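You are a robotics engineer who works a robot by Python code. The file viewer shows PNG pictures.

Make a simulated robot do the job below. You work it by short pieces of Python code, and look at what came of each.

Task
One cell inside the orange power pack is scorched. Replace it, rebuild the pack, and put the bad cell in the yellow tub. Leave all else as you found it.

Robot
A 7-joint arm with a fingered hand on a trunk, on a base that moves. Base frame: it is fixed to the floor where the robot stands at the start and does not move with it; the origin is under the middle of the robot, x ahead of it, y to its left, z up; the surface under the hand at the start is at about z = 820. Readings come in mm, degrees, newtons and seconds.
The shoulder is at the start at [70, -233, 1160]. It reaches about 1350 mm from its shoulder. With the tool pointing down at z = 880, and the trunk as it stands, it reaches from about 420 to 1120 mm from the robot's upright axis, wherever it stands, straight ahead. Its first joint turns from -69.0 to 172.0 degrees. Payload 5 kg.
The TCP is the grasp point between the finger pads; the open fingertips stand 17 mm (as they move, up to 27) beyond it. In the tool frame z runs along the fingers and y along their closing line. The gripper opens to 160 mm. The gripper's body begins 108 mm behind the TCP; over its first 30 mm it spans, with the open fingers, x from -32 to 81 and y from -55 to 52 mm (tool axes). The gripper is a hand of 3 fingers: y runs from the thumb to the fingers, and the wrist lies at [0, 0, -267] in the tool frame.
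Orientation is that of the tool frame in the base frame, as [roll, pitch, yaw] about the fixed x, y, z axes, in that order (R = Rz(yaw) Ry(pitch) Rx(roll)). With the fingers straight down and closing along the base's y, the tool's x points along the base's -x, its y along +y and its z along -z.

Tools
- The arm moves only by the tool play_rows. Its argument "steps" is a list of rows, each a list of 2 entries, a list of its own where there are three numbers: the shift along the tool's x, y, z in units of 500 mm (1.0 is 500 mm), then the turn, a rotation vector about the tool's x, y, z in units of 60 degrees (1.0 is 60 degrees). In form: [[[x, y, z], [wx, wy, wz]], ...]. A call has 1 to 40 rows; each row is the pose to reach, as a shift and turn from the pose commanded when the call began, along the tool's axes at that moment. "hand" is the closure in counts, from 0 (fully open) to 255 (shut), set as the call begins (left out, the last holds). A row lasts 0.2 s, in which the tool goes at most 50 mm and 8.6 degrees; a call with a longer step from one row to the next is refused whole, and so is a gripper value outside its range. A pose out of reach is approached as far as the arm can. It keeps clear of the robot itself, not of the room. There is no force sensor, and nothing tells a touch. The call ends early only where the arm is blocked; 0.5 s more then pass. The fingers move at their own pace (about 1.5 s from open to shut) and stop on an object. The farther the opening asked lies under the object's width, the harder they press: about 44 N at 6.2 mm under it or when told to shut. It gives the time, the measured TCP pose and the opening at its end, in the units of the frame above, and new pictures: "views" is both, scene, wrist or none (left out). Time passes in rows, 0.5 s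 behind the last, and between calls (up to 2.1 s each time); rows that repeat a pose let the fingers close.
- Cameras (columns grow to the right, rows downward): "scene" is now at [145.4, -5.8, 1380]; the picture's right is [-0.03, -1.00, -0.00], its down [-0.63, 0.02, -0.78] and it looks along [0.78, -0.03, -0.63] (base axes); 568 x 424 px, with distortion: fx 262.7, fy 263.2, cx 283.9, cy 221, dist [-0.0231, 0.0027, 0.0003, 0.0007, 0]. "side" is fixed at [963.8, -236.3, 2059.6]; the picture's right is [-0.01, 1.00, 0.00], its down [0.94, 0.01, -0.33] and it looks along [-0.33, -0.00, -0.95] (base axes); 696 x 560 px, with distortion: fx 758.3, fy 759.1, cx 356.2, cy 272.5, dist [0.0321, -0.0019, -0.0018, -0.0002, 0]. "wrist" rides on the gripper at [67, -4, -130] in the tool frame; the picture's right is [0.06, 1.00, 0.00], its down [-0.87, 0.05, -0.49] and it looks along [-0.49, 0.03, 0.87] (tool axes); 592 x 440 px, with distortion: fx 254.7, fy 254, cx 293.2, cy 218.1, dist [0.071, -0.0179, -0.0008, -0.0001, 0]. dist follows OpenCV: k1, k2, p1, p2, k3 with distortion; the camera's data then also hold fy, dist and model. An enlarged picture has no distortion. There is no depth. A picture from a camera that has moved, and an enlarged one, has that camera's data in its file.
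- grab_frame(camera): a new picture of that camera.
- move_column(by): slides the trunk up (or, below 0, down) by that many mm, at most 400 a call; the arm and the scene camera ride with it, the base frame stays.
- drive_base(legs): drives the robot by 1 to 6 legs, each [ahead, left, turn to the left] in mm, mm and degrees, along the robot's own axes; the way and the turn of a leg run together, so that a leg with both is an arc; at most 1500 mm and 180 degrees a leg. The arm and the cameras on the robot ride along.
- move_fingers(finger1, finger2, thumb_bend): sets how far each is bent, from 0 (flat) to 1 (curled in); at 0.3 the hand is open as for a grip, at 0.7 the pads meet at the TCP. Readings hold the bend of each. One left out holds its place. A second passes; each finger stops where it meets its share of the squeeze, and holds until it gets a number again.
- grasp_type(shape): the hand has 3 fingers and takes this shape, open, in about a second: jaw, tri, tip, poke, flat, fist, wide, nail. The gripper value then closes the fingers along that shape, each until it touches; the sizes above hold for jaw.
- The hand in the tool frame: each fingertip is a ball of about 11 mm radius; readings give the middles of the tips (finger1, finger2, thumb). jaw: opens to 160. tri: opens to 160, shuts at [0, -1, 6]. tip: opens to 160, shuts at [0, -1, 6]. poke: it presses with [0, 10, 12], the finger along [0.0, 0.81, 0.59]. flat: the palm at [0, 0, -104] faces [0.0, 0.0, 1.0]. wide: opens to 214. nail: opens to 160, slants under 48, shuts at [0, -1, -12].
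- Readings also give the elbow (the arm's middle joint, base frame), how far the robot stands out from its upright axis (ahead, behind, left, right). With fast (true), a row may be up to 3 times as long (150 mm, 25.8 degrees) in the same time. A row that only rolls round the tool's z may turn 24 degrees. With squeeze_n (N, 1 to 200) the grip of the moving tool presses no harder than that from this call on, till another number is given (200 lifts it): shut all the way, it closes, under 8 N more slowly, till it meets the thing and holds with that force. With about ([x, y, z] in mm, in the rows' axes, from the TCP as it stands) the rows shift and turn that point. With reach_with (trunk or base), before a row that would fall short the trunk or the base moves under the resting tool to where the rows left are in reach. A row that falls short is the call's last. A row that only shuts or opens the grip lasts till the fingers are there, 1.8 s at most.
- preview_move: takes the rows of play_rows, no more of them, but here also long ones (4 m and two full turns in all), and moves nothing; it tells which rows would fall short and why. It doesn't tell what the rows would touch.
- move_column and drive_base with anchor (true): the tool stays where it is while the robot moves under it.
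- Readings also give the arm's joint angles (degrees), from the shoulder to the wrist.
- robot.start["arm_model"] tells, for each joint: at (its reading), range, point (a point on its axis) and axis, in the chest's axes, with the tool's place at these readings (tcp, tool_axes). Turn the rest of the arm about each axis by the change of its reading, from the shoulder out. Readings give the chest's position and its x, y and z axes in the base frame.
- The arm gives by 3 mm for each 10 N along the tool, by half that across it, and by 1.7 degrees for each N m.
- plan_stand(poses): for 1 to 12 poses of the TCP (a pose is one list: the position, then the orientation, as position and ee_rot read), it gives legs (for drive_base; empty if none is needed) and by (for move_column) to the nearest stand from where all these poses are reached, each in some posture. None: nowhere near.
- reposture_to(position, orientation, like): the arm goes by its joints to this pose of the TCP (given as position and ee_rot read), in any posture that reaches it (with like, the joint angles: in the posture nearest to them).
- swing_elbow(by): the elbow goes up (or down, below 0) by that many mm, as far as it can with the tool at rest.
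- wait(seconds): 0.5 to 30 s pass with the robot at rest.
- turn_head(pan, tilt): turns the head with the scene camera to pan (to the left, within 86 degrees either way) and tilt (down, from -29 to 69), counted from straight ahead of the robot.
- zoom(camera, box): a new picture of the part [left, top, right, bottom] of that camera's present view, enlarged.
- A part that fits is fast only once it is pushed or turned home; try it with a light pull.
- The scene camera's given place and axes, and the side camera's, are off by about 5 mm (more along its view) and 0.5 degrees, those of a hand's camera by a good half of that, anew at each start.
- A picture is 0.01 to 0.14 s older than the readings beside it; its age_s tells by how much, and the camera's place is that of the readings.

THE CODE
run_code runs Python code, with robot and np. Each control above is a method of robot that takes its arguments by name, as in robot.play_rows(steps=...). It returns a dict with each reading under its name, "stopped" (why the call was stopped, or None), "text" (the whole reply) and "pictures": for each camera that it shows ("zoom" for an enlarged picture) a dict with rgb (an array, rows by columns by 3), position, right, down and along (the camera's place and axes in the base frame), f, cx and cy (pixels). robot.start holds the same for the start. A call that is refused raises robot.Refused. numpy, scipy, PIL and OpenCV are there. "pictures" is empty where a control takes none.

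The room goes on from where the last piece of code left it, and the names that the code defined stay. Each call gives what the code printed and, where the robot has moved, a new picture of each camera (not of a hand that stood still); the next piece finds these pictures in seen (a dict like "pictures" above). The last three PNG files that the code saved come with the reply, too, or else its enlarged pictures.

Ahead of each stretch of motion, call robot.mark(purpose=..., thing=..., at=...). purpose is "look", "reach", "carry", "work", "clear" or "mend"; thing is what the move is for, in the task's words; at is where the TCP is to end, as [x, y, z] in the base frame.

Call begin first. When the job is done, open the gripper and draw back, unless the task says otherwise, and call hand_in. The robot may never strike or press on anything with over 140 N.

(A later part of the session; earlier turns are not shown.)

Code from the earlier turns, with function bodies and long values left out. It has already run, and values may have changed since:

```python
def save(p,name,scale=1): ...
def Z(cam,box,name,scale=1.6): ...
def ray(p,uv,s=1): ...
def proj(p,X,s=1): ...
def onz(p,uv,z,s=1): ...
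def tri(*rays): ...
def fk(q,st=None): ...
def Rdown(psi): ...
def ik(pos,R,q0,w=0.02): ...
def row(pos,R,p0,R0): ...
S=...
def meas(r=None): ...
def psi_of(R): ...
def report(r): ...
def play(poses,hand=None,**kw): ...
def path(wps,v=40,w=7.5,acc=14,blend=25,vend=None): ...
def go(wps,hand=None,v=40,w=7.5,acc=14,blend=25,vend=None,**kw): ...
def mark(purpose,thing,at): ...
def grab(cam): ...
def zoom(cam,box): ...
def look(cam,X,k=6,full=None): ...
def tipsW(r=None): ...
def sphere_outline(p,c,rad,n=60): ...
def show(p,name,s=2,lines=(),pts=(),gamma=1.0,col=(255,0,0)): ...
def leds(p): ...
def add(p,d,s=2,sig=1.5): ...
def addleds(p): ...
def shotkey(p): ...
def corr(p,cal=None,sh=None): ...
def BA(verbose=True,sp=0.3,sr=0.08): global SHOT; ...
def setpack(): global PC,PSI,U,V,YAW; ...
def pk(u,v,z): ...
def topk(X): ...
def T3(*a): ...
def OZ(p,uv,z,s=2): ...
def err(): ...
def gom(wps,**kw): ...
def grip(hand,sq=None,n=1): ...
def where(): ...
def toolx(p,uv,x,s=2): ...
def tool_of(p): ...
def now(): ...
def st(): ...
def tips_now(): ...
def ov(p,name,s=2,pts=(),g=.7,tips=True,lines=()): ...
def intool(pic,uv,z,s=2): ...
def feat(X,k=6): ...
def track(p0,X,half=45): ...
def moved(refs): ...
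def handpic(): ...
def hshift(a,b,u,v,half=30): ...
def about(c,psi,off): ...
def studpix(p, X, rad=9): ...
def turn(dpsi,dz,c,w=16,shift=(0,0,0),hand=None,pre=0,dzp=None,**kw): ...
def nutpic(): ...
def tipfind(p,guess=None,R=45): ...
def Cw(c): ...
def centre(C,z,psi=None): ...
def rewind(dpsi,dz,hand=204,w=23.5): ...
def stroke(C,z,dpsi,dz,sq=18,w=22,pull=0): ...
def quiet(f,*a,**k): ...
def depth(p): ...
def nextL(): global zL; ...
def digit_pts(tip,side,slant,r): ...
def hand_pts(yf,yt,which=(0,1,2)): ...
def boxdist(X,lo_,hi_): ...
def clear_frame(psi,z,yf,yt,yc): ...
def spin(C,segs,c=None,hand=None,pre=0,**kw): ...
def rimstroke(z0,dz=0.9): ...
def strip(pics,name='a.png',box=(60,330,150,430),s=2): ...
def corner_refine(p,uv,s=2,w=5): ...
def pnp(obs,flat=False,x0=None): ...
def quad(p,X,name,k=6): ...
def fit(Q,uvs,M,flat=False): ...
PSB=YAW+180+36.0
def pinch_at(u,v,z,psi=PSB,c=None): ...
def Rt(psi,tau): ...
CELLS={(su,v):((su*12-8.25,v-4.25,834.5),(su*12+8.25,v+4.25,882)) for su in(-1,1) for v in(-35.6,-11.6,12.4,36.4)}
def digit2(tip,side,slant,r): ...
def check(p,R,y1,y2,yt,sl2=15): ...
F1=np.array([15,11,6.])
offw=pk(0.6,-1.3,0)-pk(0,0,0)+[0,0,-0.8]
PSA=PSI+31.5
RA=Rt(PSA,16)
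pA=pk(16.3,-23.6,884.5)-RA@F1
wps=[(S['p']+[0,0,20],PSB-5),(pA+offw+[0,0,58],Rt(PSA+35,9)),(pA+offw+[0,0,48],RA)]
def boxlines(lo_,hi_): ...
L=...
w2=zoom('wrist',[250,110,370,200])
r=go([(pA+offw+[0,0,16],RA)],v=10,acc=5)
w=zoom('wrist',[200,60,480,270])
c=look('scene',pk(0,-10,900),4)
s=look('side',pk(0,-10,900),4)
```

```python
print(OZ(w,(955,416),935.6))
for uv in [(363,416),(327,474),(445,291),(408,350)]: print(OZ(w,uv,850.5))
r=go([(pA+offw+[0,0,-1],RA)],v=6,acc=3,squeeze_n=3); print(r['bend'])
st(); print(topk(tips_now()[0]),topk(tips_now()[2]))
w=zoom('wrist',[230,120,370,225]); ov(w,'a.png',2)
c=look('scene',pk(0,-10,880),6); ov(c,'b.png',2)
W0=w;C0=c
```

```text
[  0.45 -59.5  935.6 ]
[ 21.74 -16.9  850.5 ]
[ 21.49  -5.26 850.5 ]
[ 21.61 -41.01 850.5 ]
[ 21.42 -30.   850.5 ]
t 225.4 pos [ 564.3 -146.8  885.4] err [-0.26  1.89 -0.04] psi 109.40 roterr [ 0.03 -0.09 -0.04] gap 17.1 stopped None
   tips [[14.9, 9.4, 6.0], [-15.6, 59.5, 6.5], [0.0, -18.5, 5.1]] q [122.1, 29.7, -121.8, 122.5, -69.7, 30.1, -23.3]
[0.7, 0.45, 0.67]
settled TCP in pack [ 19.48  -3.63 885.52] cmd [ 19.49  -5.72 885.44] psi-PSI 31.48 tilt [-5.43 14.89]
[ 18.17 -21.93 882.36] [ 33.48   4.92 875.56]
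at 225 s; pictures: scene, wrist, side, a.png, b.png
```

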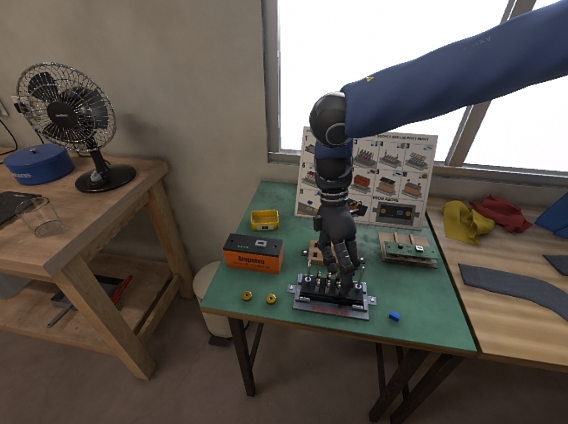

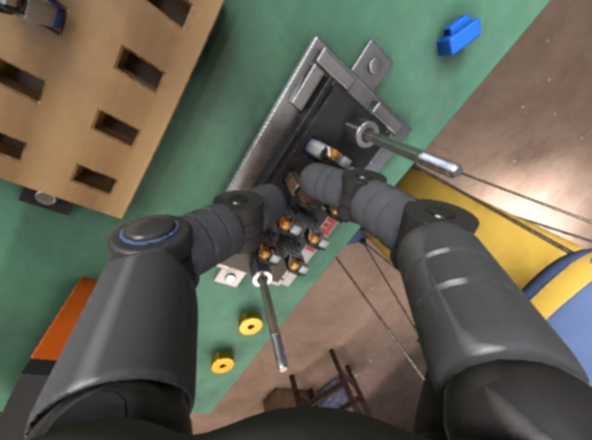

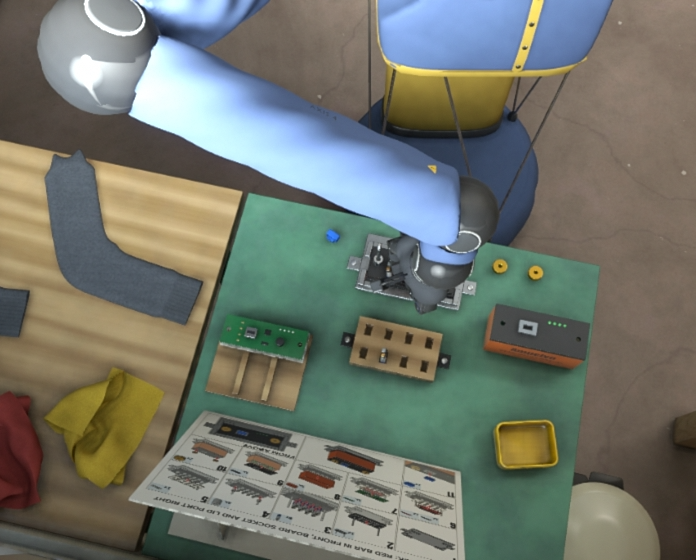

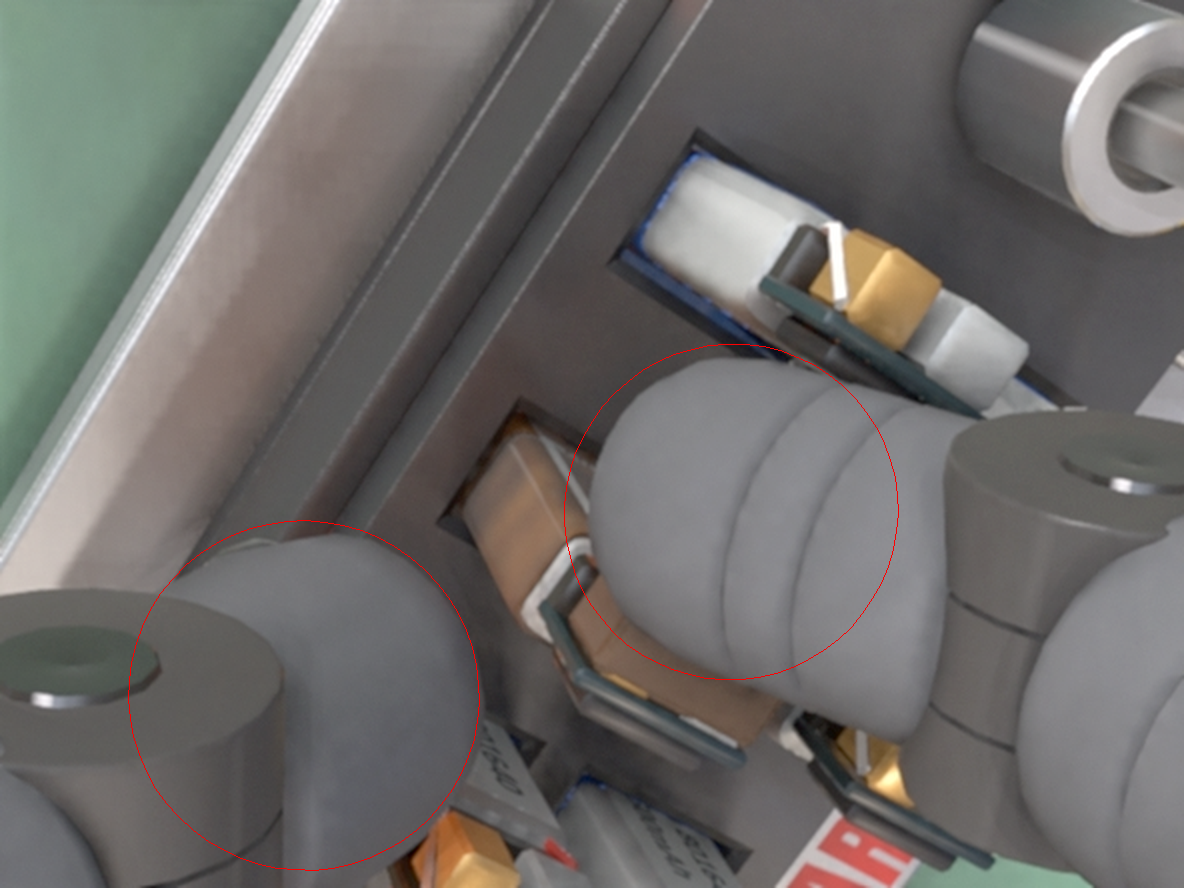

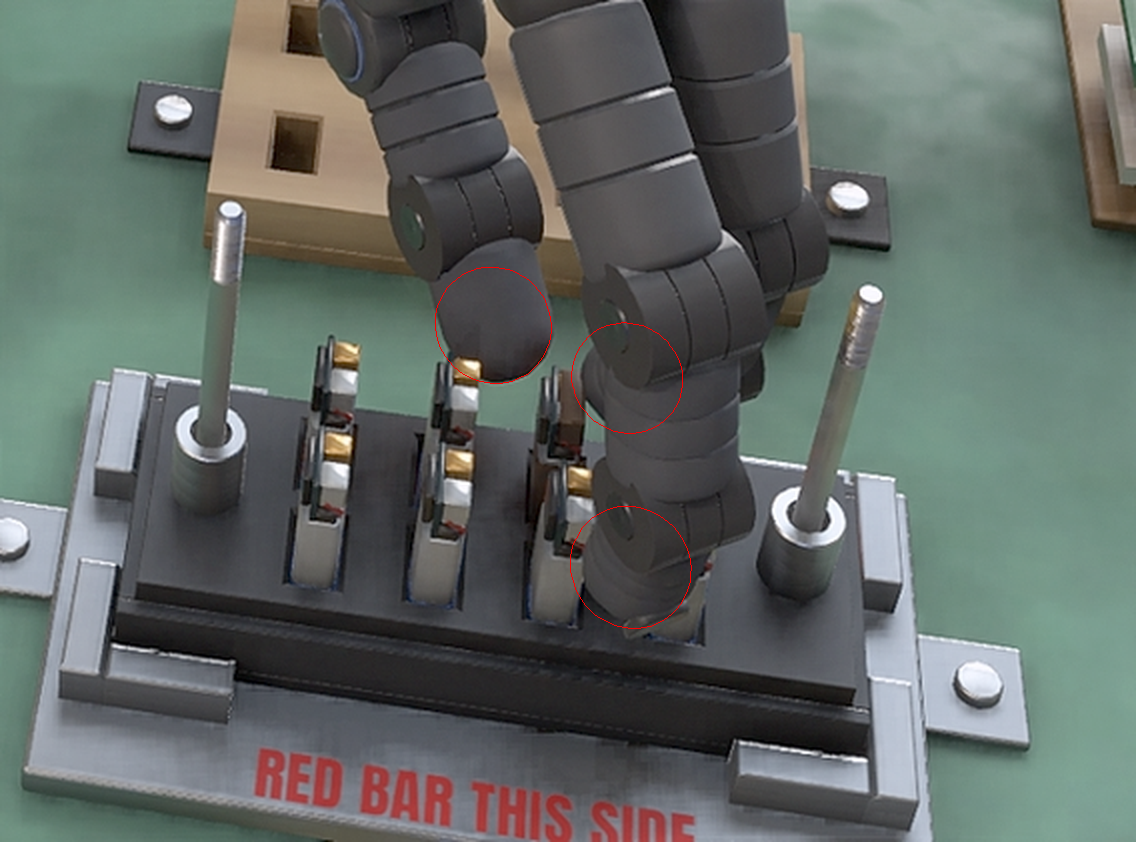

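```python
RA=Rt(PSA,11.5); pA2=pk(14.6,-23.8,883.6)-RA@F1+offw
r=go([(pA2,RA)],v=3,w=2.5,acc=3)
mark('work','scorched cell',pA2+[0,0,9])
w0=zoom('wrist',[230,120,370,225])
r=robot.move_fingers(thumb_bend=0.76); report(r); print(r['bend'])
w1=zoom('wrist',[230,120,370,225])
print(topk(tips_now()[0]),topk(tips_now()[2]))
strip([w0,w1],'a.png',(100,440,80,520),2)
```

```text
t 226.3 pos [ 562.6 -146.4  887.7] err [-0.02  2.22  1.21] psi 109.42 roterr [ 0.13 -0.06 -0.04] gap 17.1 stopped None
   tips [[14.9, 9.4, 6.0], [-15.6, 59.5, 6.5], [0.0, -18.5, 5.1]] q [122.7, 31.6, -120.9, 125.6, -68.5, 25.8, -21.0]
t 227.3 pos [ 564.6 -145.5  887.4] err [1.98 3.12 0.91] psi 109.32 roterr [ 0.09  0.03 -0.14] gap 12.4 stopped None
   tips [[14.8, 10.4, 6.1], [-15.6, 59.5, 6.5], [-0.6, -12.1, 2.4]] q [122.7, 31.5, -120.9, 125.5, -68.5, 25.9, -21.1]
[0.7, 0.45, 0.68]
[ 16.57 -23.45 882.49] [ 27.93   1.6  881.66]
at 227 s; pictures: scene, wrist, side, a.png
```

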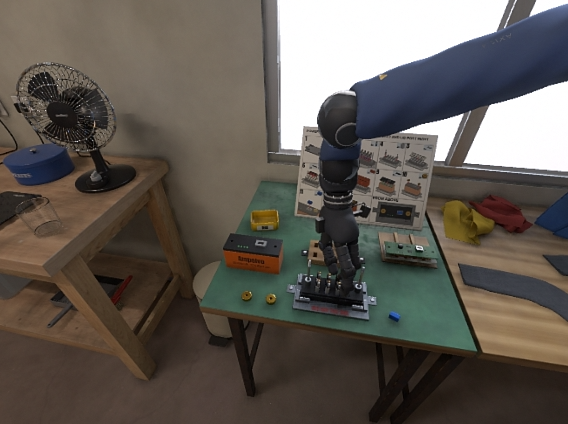

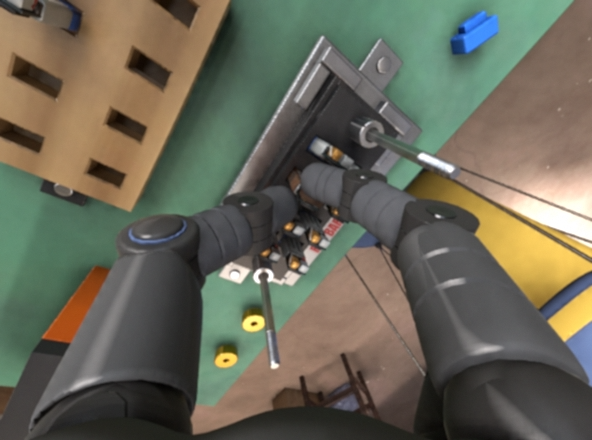

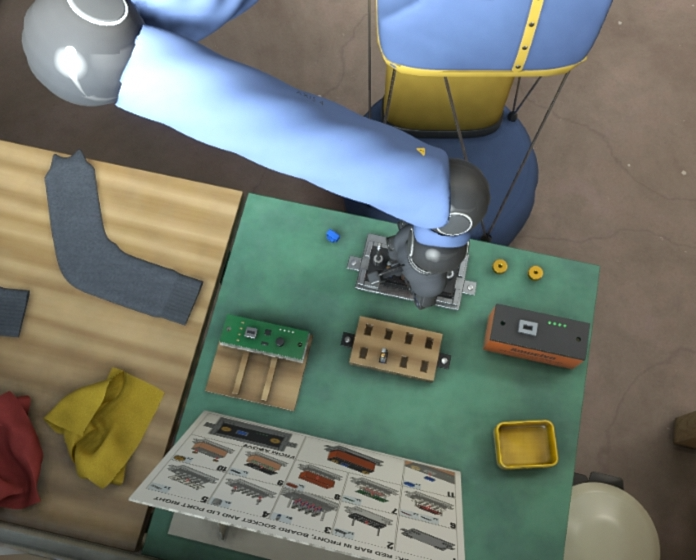

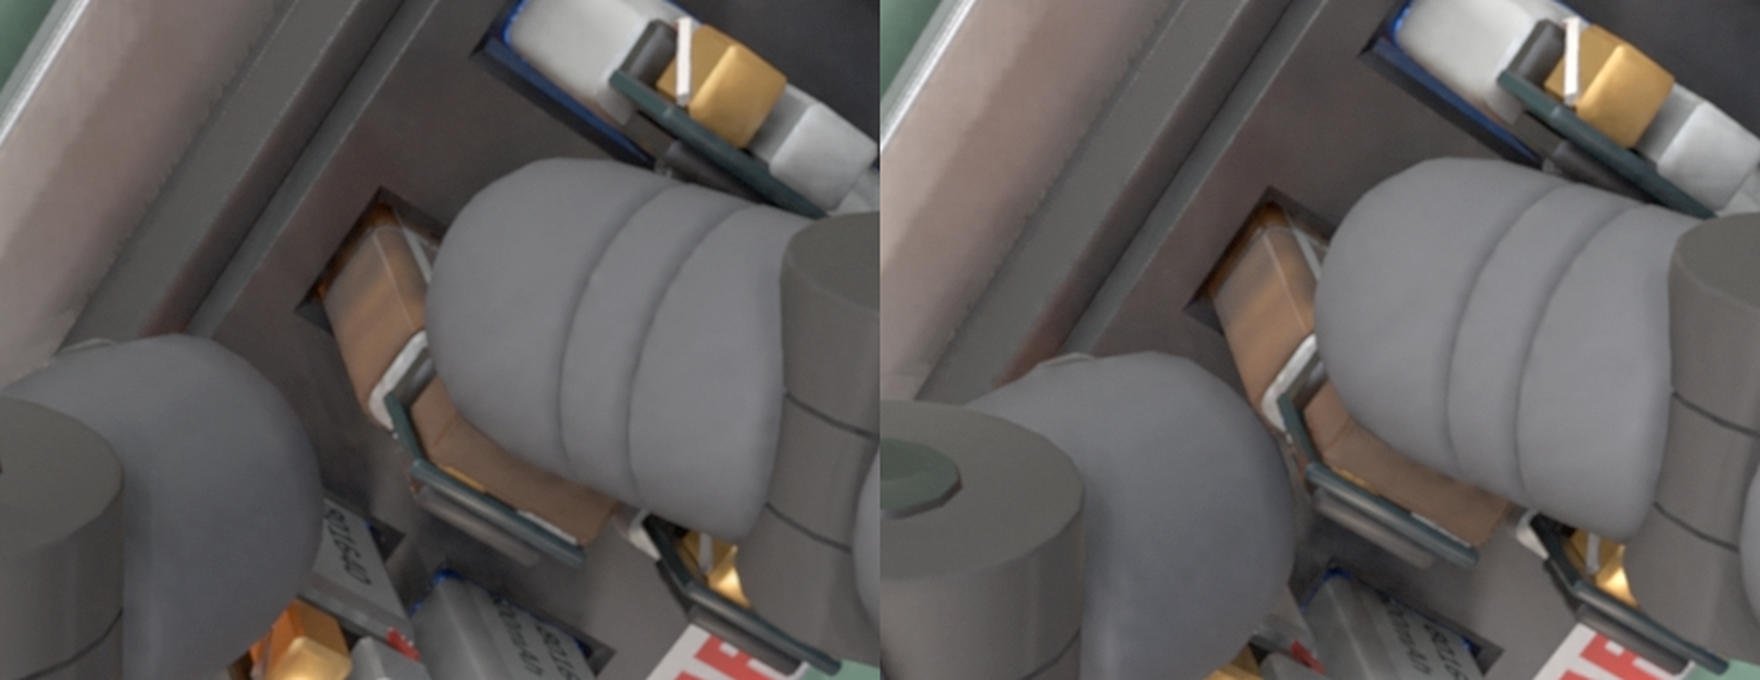

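```python
c1=look('scene',pk(0,-10,880),6)
r=go([(S['p']+[0,0,8],RA)],v=3,acc=2); print(r['bend'])
w2=zoom('wrist',[230,120,370,225]); c2=look('scene',pk(0,-10,880),6)
strip([w1,w2],'a.png',(100,440,80,520),2)
strip([c1,c2],'b.png',(120,330,190,400),3)
```

```text
t 228.4 pos [ 562.5 -147.   893.8] err [-0.12  1.62 -0.69] psi 109.34 roterr [ 0.22 -0.03 -0.14] gap 9.6 stopped None
   tips [[15.1, 9.6, 5.7], [-15.6, 59.5, 6.5], [-0.3, -9.0, 0.6]] q [123.2, 31.7, -120.5, 125.6, -68.8, 26.5, -21.1]
[0.7, 0.45, 0.69]
at 228 s; pictures: scene, wrist, side, a.png, b.png
```

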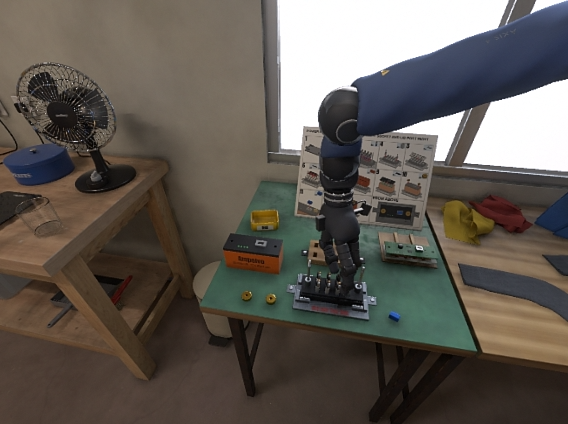

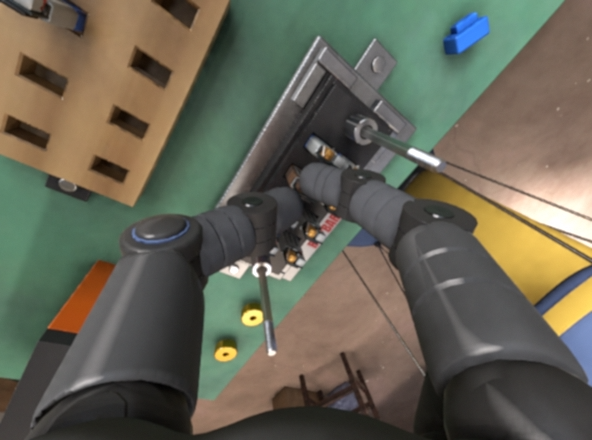

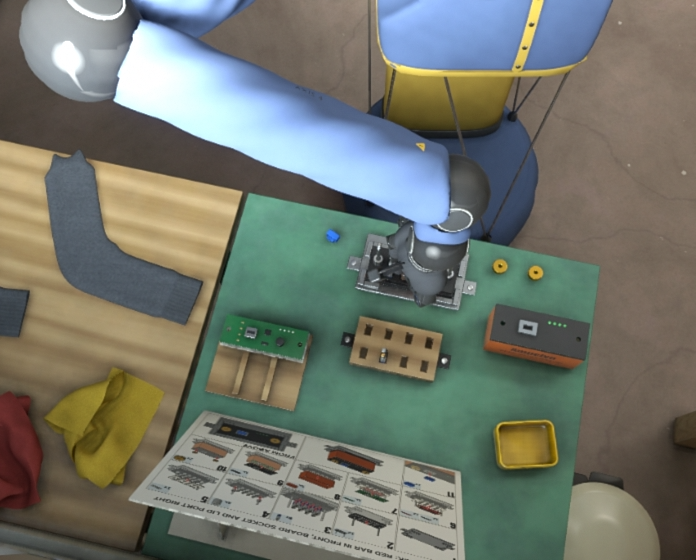

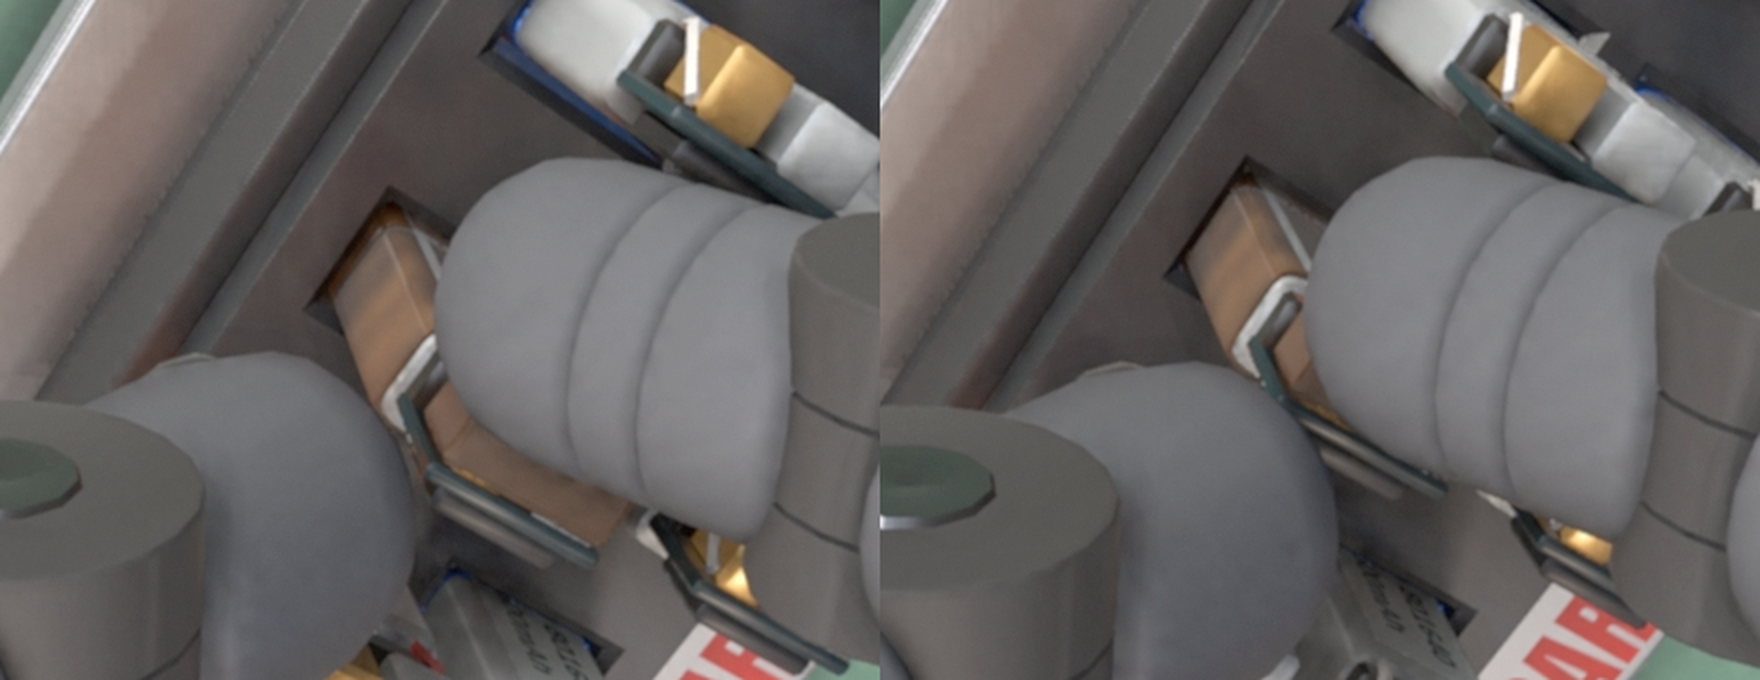

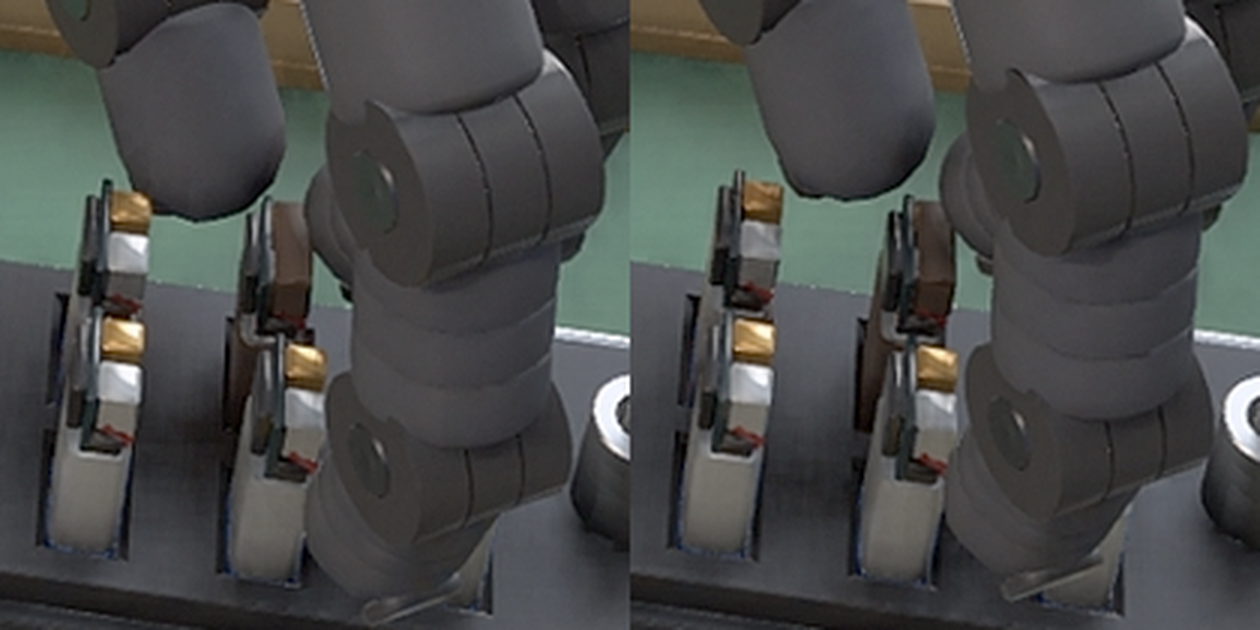

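```python
RA=Rt(PSA,10.5); pA3=pk(14.6,-23.8,878.3)-RA@F1+offw
mark('mend','scorched cell',pA3)
r=go([(S['p']+[0,0,0.5],S['R'])],v=3,acc=3,squeeze_n=5) if False else None
r=robot.move_fingers(thumb_bend=0.675); report(r); print(r['bend'])
```

```text
t 229.4 pos [ 562.6 -147.   893.9] err [-0.02  1.62 -0.59] psi 109.34 roterr [ 0.22 -0.03 -0.14] gap 15.7 stopped None
   tips [[15.1, 9.6, 5.7], [-15.6, 59.5, 6.5], [0.3, -17.2, 4.6]] q [123.2, 31.7, -120.5, 125.6, -68.8, 26.5, -21.1]
[0.7, 0.45, 0.68]
at 230 s; pictures: scene, wrist, side
```

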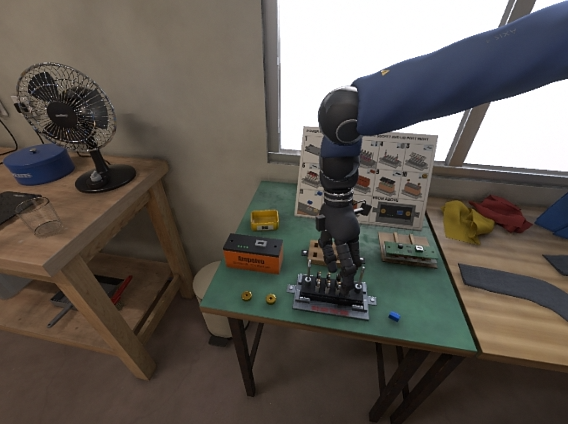

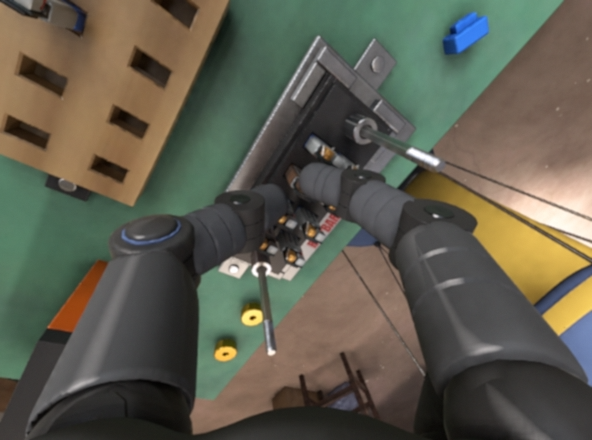

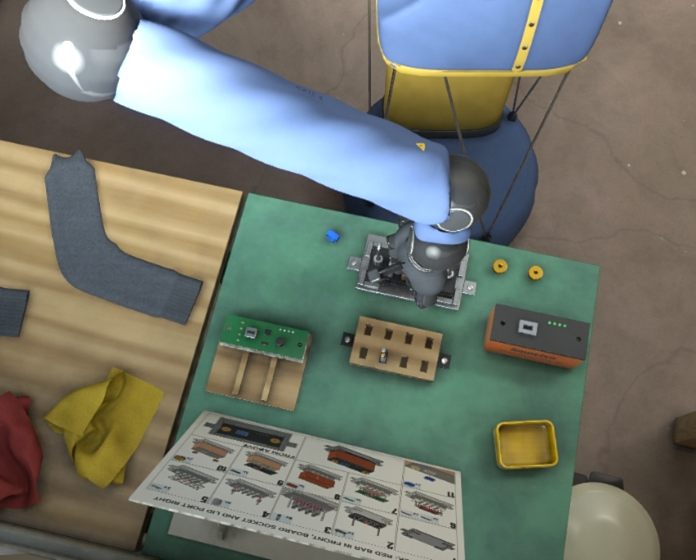

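```python
cR=look('scene',pk(0,-10,880),6)
r=go([(pA3,RA)],v=4,acc=3,squeeze_n=5); print(r['bend'])
st(); print(topk(tips_now()[0]),topk(tips_now()[2]))
w0=zoom('wrist',[230,120,370,225]); c0=look('scene',pk(0,-10,880),6)
strip([w2,w0],'a.png',(60,440,80,560),2)
strip([cR,c0],'b.png',(120,330,190,400),3)
```

```text
t 230.7 pos [ 562.5 -145.9  884.4] err [-0.05  2.74  3.01] psi 109.33 roterr [-0.38 -0.13 -0.04] gap 15.9 stopped None
   tips [[14.8, 9.6, 5.9], [-15.6, 59.5, 6.5], [-0.2, -18.2, 4.7]] q [122.9, 31.5, -121.3, 126.1, -67.9, 24.6, -20.4]
[0.71, 0.45, 0.67]
settled TCP in pack [ 18.66  -5.08 883.12] cmd [ 17.52  -6.09 881.39] psi-PSI 31.54 tilt [-4.04  9.66]
[ 17.9  -23.27 880.57] [ 33.56   3.92 876.71]
at 231 s; pictures: scene, wrist, side, a.png, b.png
```

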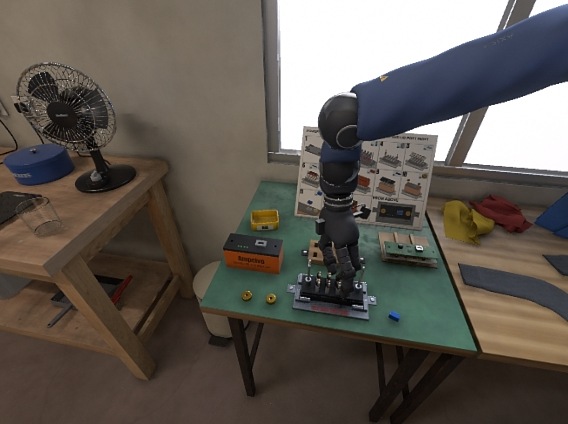

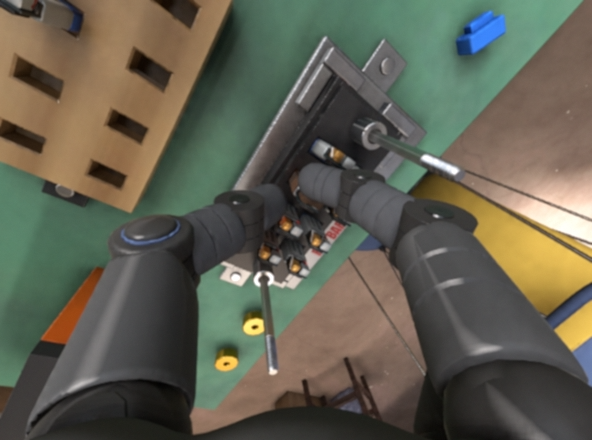

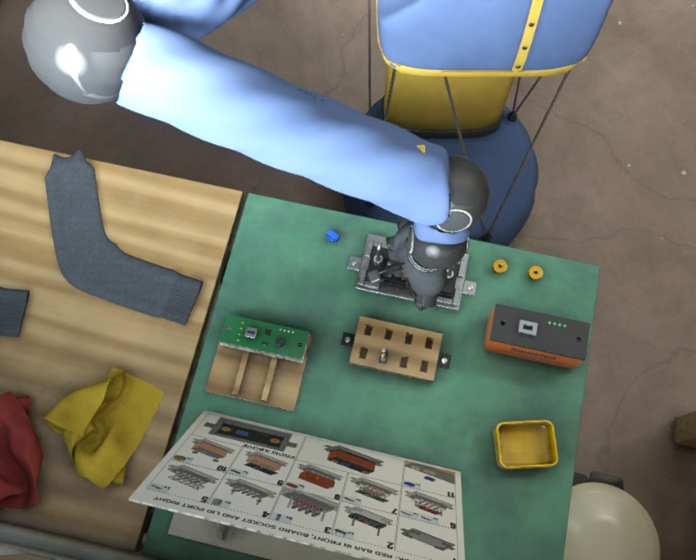

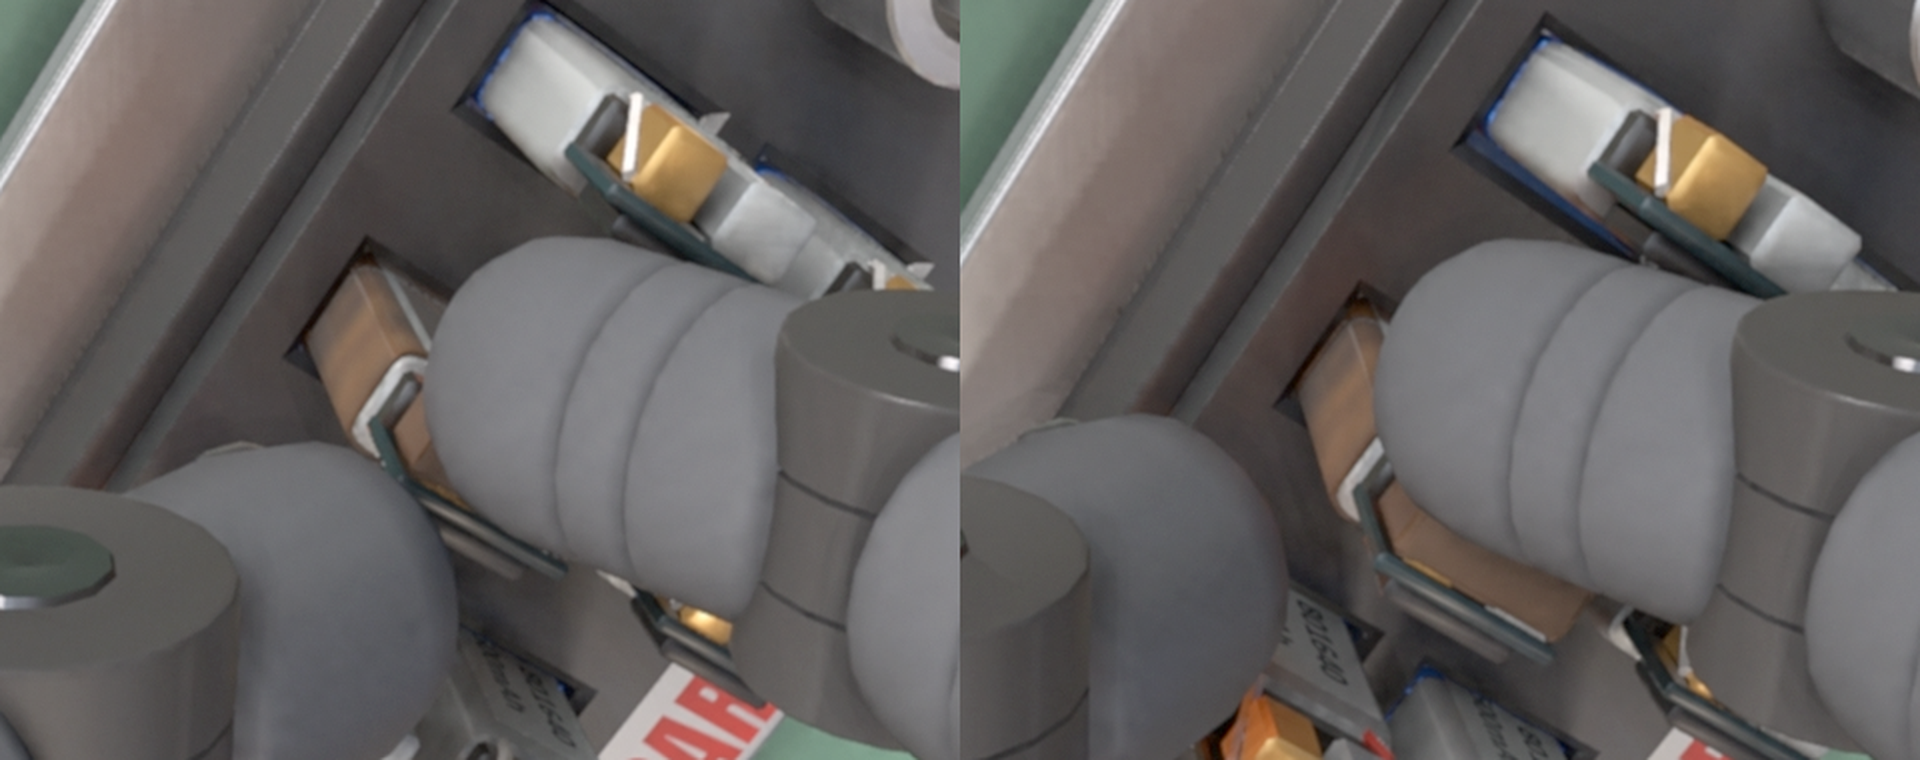

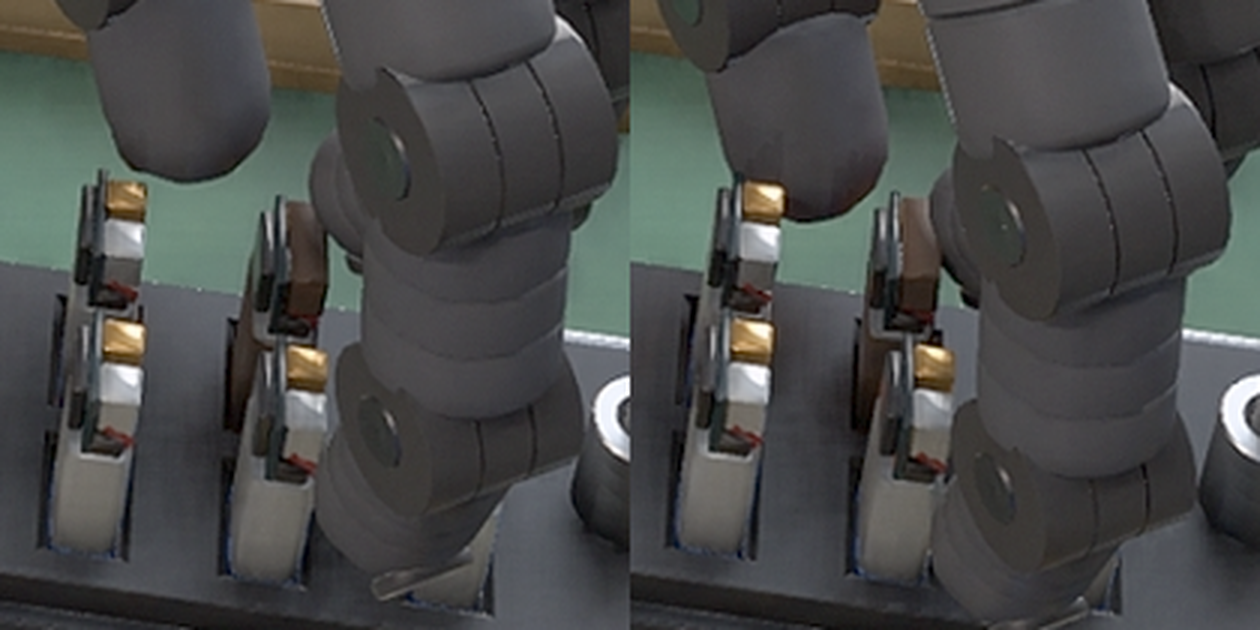

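```python
PSA=PSI+34.8; RA=Rt(PSA,10.5); pA3=pk(14.0,-23.8,878.8)-RA@F1+offw
mark('work','scorched cell',pA3+[0,0,9])
r=go([(pA3,RA)],v=3,w=2.5,acc=3)
w0=zoom('wrist',[230,120,370,225]); c0=look('scene',pk(0,-10,880),6)
r=robot.move_fingers(thumb_bend=0.72); report(r); print(r['bend'])
w1=zoom('wrist',[230,120,370,225]); c1=look('scene',pk(0,-10,880),6)
print(topk(tips_now()[0]),topk(tips_now()[2]))
strip([w0,w1],'a.png',(60,440,80,560),2)
strip([cR,c0,c1],'b.png',(120,330,190,400),3)
```

```text
t 231.8 pos [ 561.8 -147.6  885.1] err [0.89 0.59 3.21] psi 112.43 roterr [-0.37 -0.15 -0.24] gap 15.5 stopped None
   tips [[15.7, 7.7, 6.8], [-15.6, 59.5, 6.5], [-0.2, -18.2, 4.7]] q [123.0, 31.1, -121.3, 126.4, -68.1, 24.5, -23.0]
t 233.1 pos [ 562.2 -146.8  883.9] err [1.29 1.39 2.01] psi 112.33 roterr [-0.33 -0.25 -0.34] gap 12.1 stopped None
   tips [[15.0, 9.0, 5.3], [-15.6, 59.5, 6.5], [0.2, -12.7, 4.4]] q [123.0, 31.1, -121.3, 126.3, -68.1, 24.5, -22.9]
[0.71, 0.45, 0.69]
[ 18.11 -22.   878.89] [ 27.49   2.34 875.71]
at 233 s; pictures: scene, wrist, side, a.png, b.png
```

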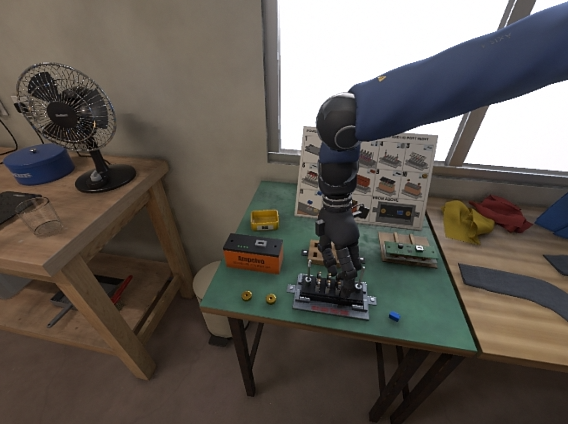

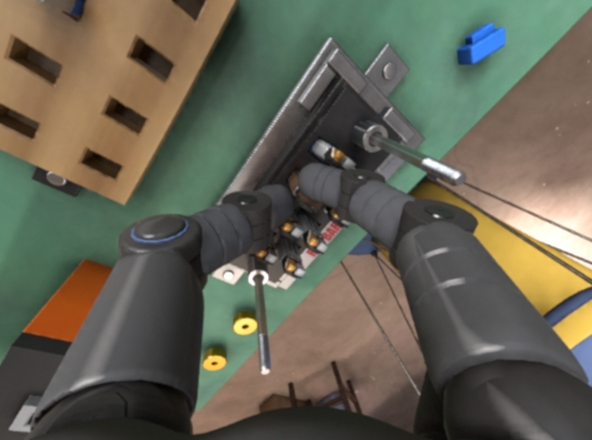

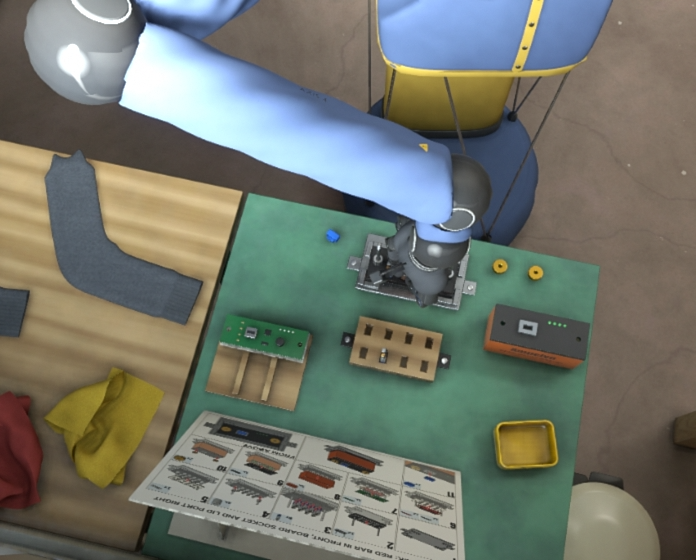

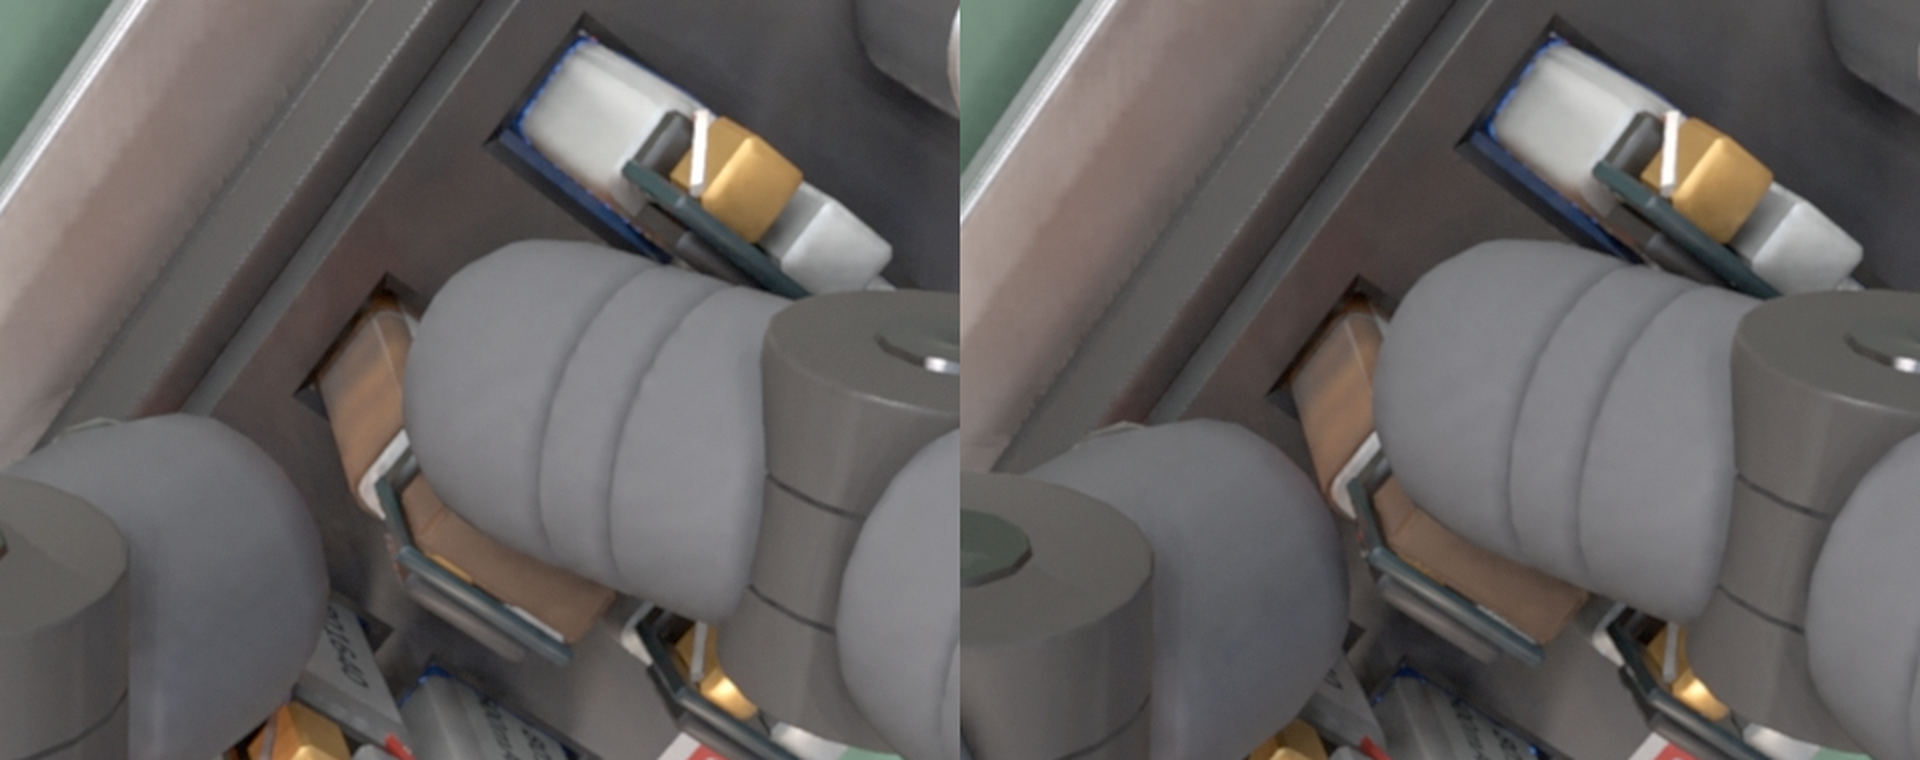

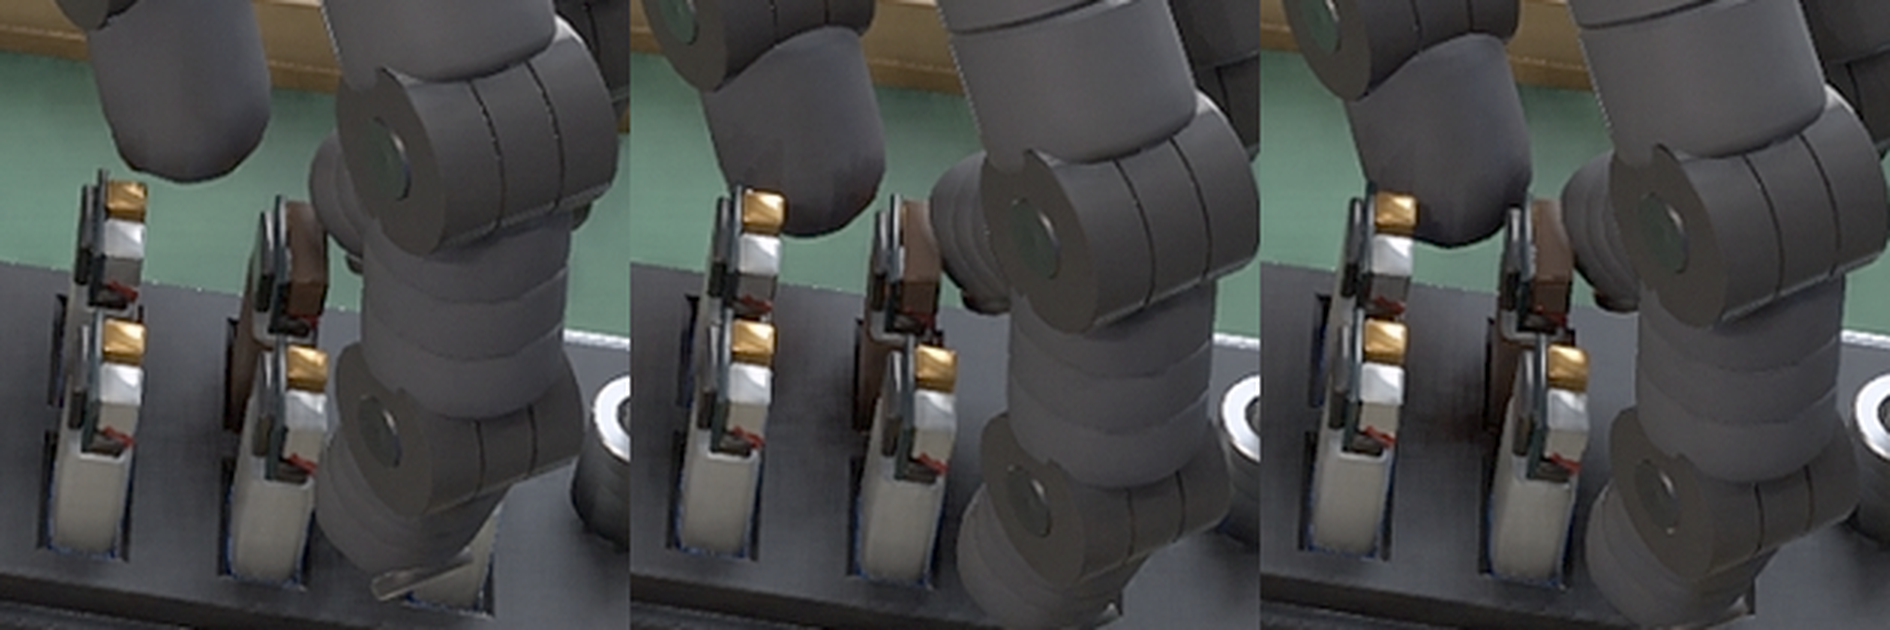

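```python
r=robot.move_fingers(finger1=0.72,thumb_bend=0.73); report(r); print(r['bend'])
w1=zoom('wrist',[230,120,370,225]); c1=look('scene',pk(0,-10,880),6)
p0=S['p'].copy()
r=play([(p0+[0,0,dz],RA) for dz in (0.8,1.8,3,4.5,6.2,8,10)]); print(r['bend'])
w2=zoom('wrist',[230,120,370,225]); c2=look('scene',pk(0,-10,880),6)
strip([w1,w2],'a.png',(60,440,80,560),2)
strip([c1,c2],'b.png',(100,330,190,400),3)
```

```text
t 234.0 pos [ 562.4 -146.8  883.4] err [1.49 1.39 1.51] psi 112.33 roterr [-0.41 -0.06 -0.34] gap 12.0 stopped None
   tips [[14.6, 10.0, 4.9], [-15.6, 59.5, 6.5], [-0.1, -11.6, 3.5]] q [123.0, 31.1, -121.3, 126.3, -68.1, 24.4, -22.9]
[0.71, 0.45, 0.69]
t 235.7 pos [ 561.  -147.7  893.4] err [0.09 0.49 1.51] psi 112.58 roterr [-0.09 -0.04 -0.14] gap 11.9 stopped None
   tips [[15.2, 12.3, 5.5], [-15.6, 59.5, 6.5], [0.0, -10.2, 2.5]] q [123.6, 31.5, -120.8, 126.6, -68.4, 25.3, -23.2]
[0.7, 0.45, 0.69]
at 236 s; pictures: scene, wrist, side, a.png, b.png
```

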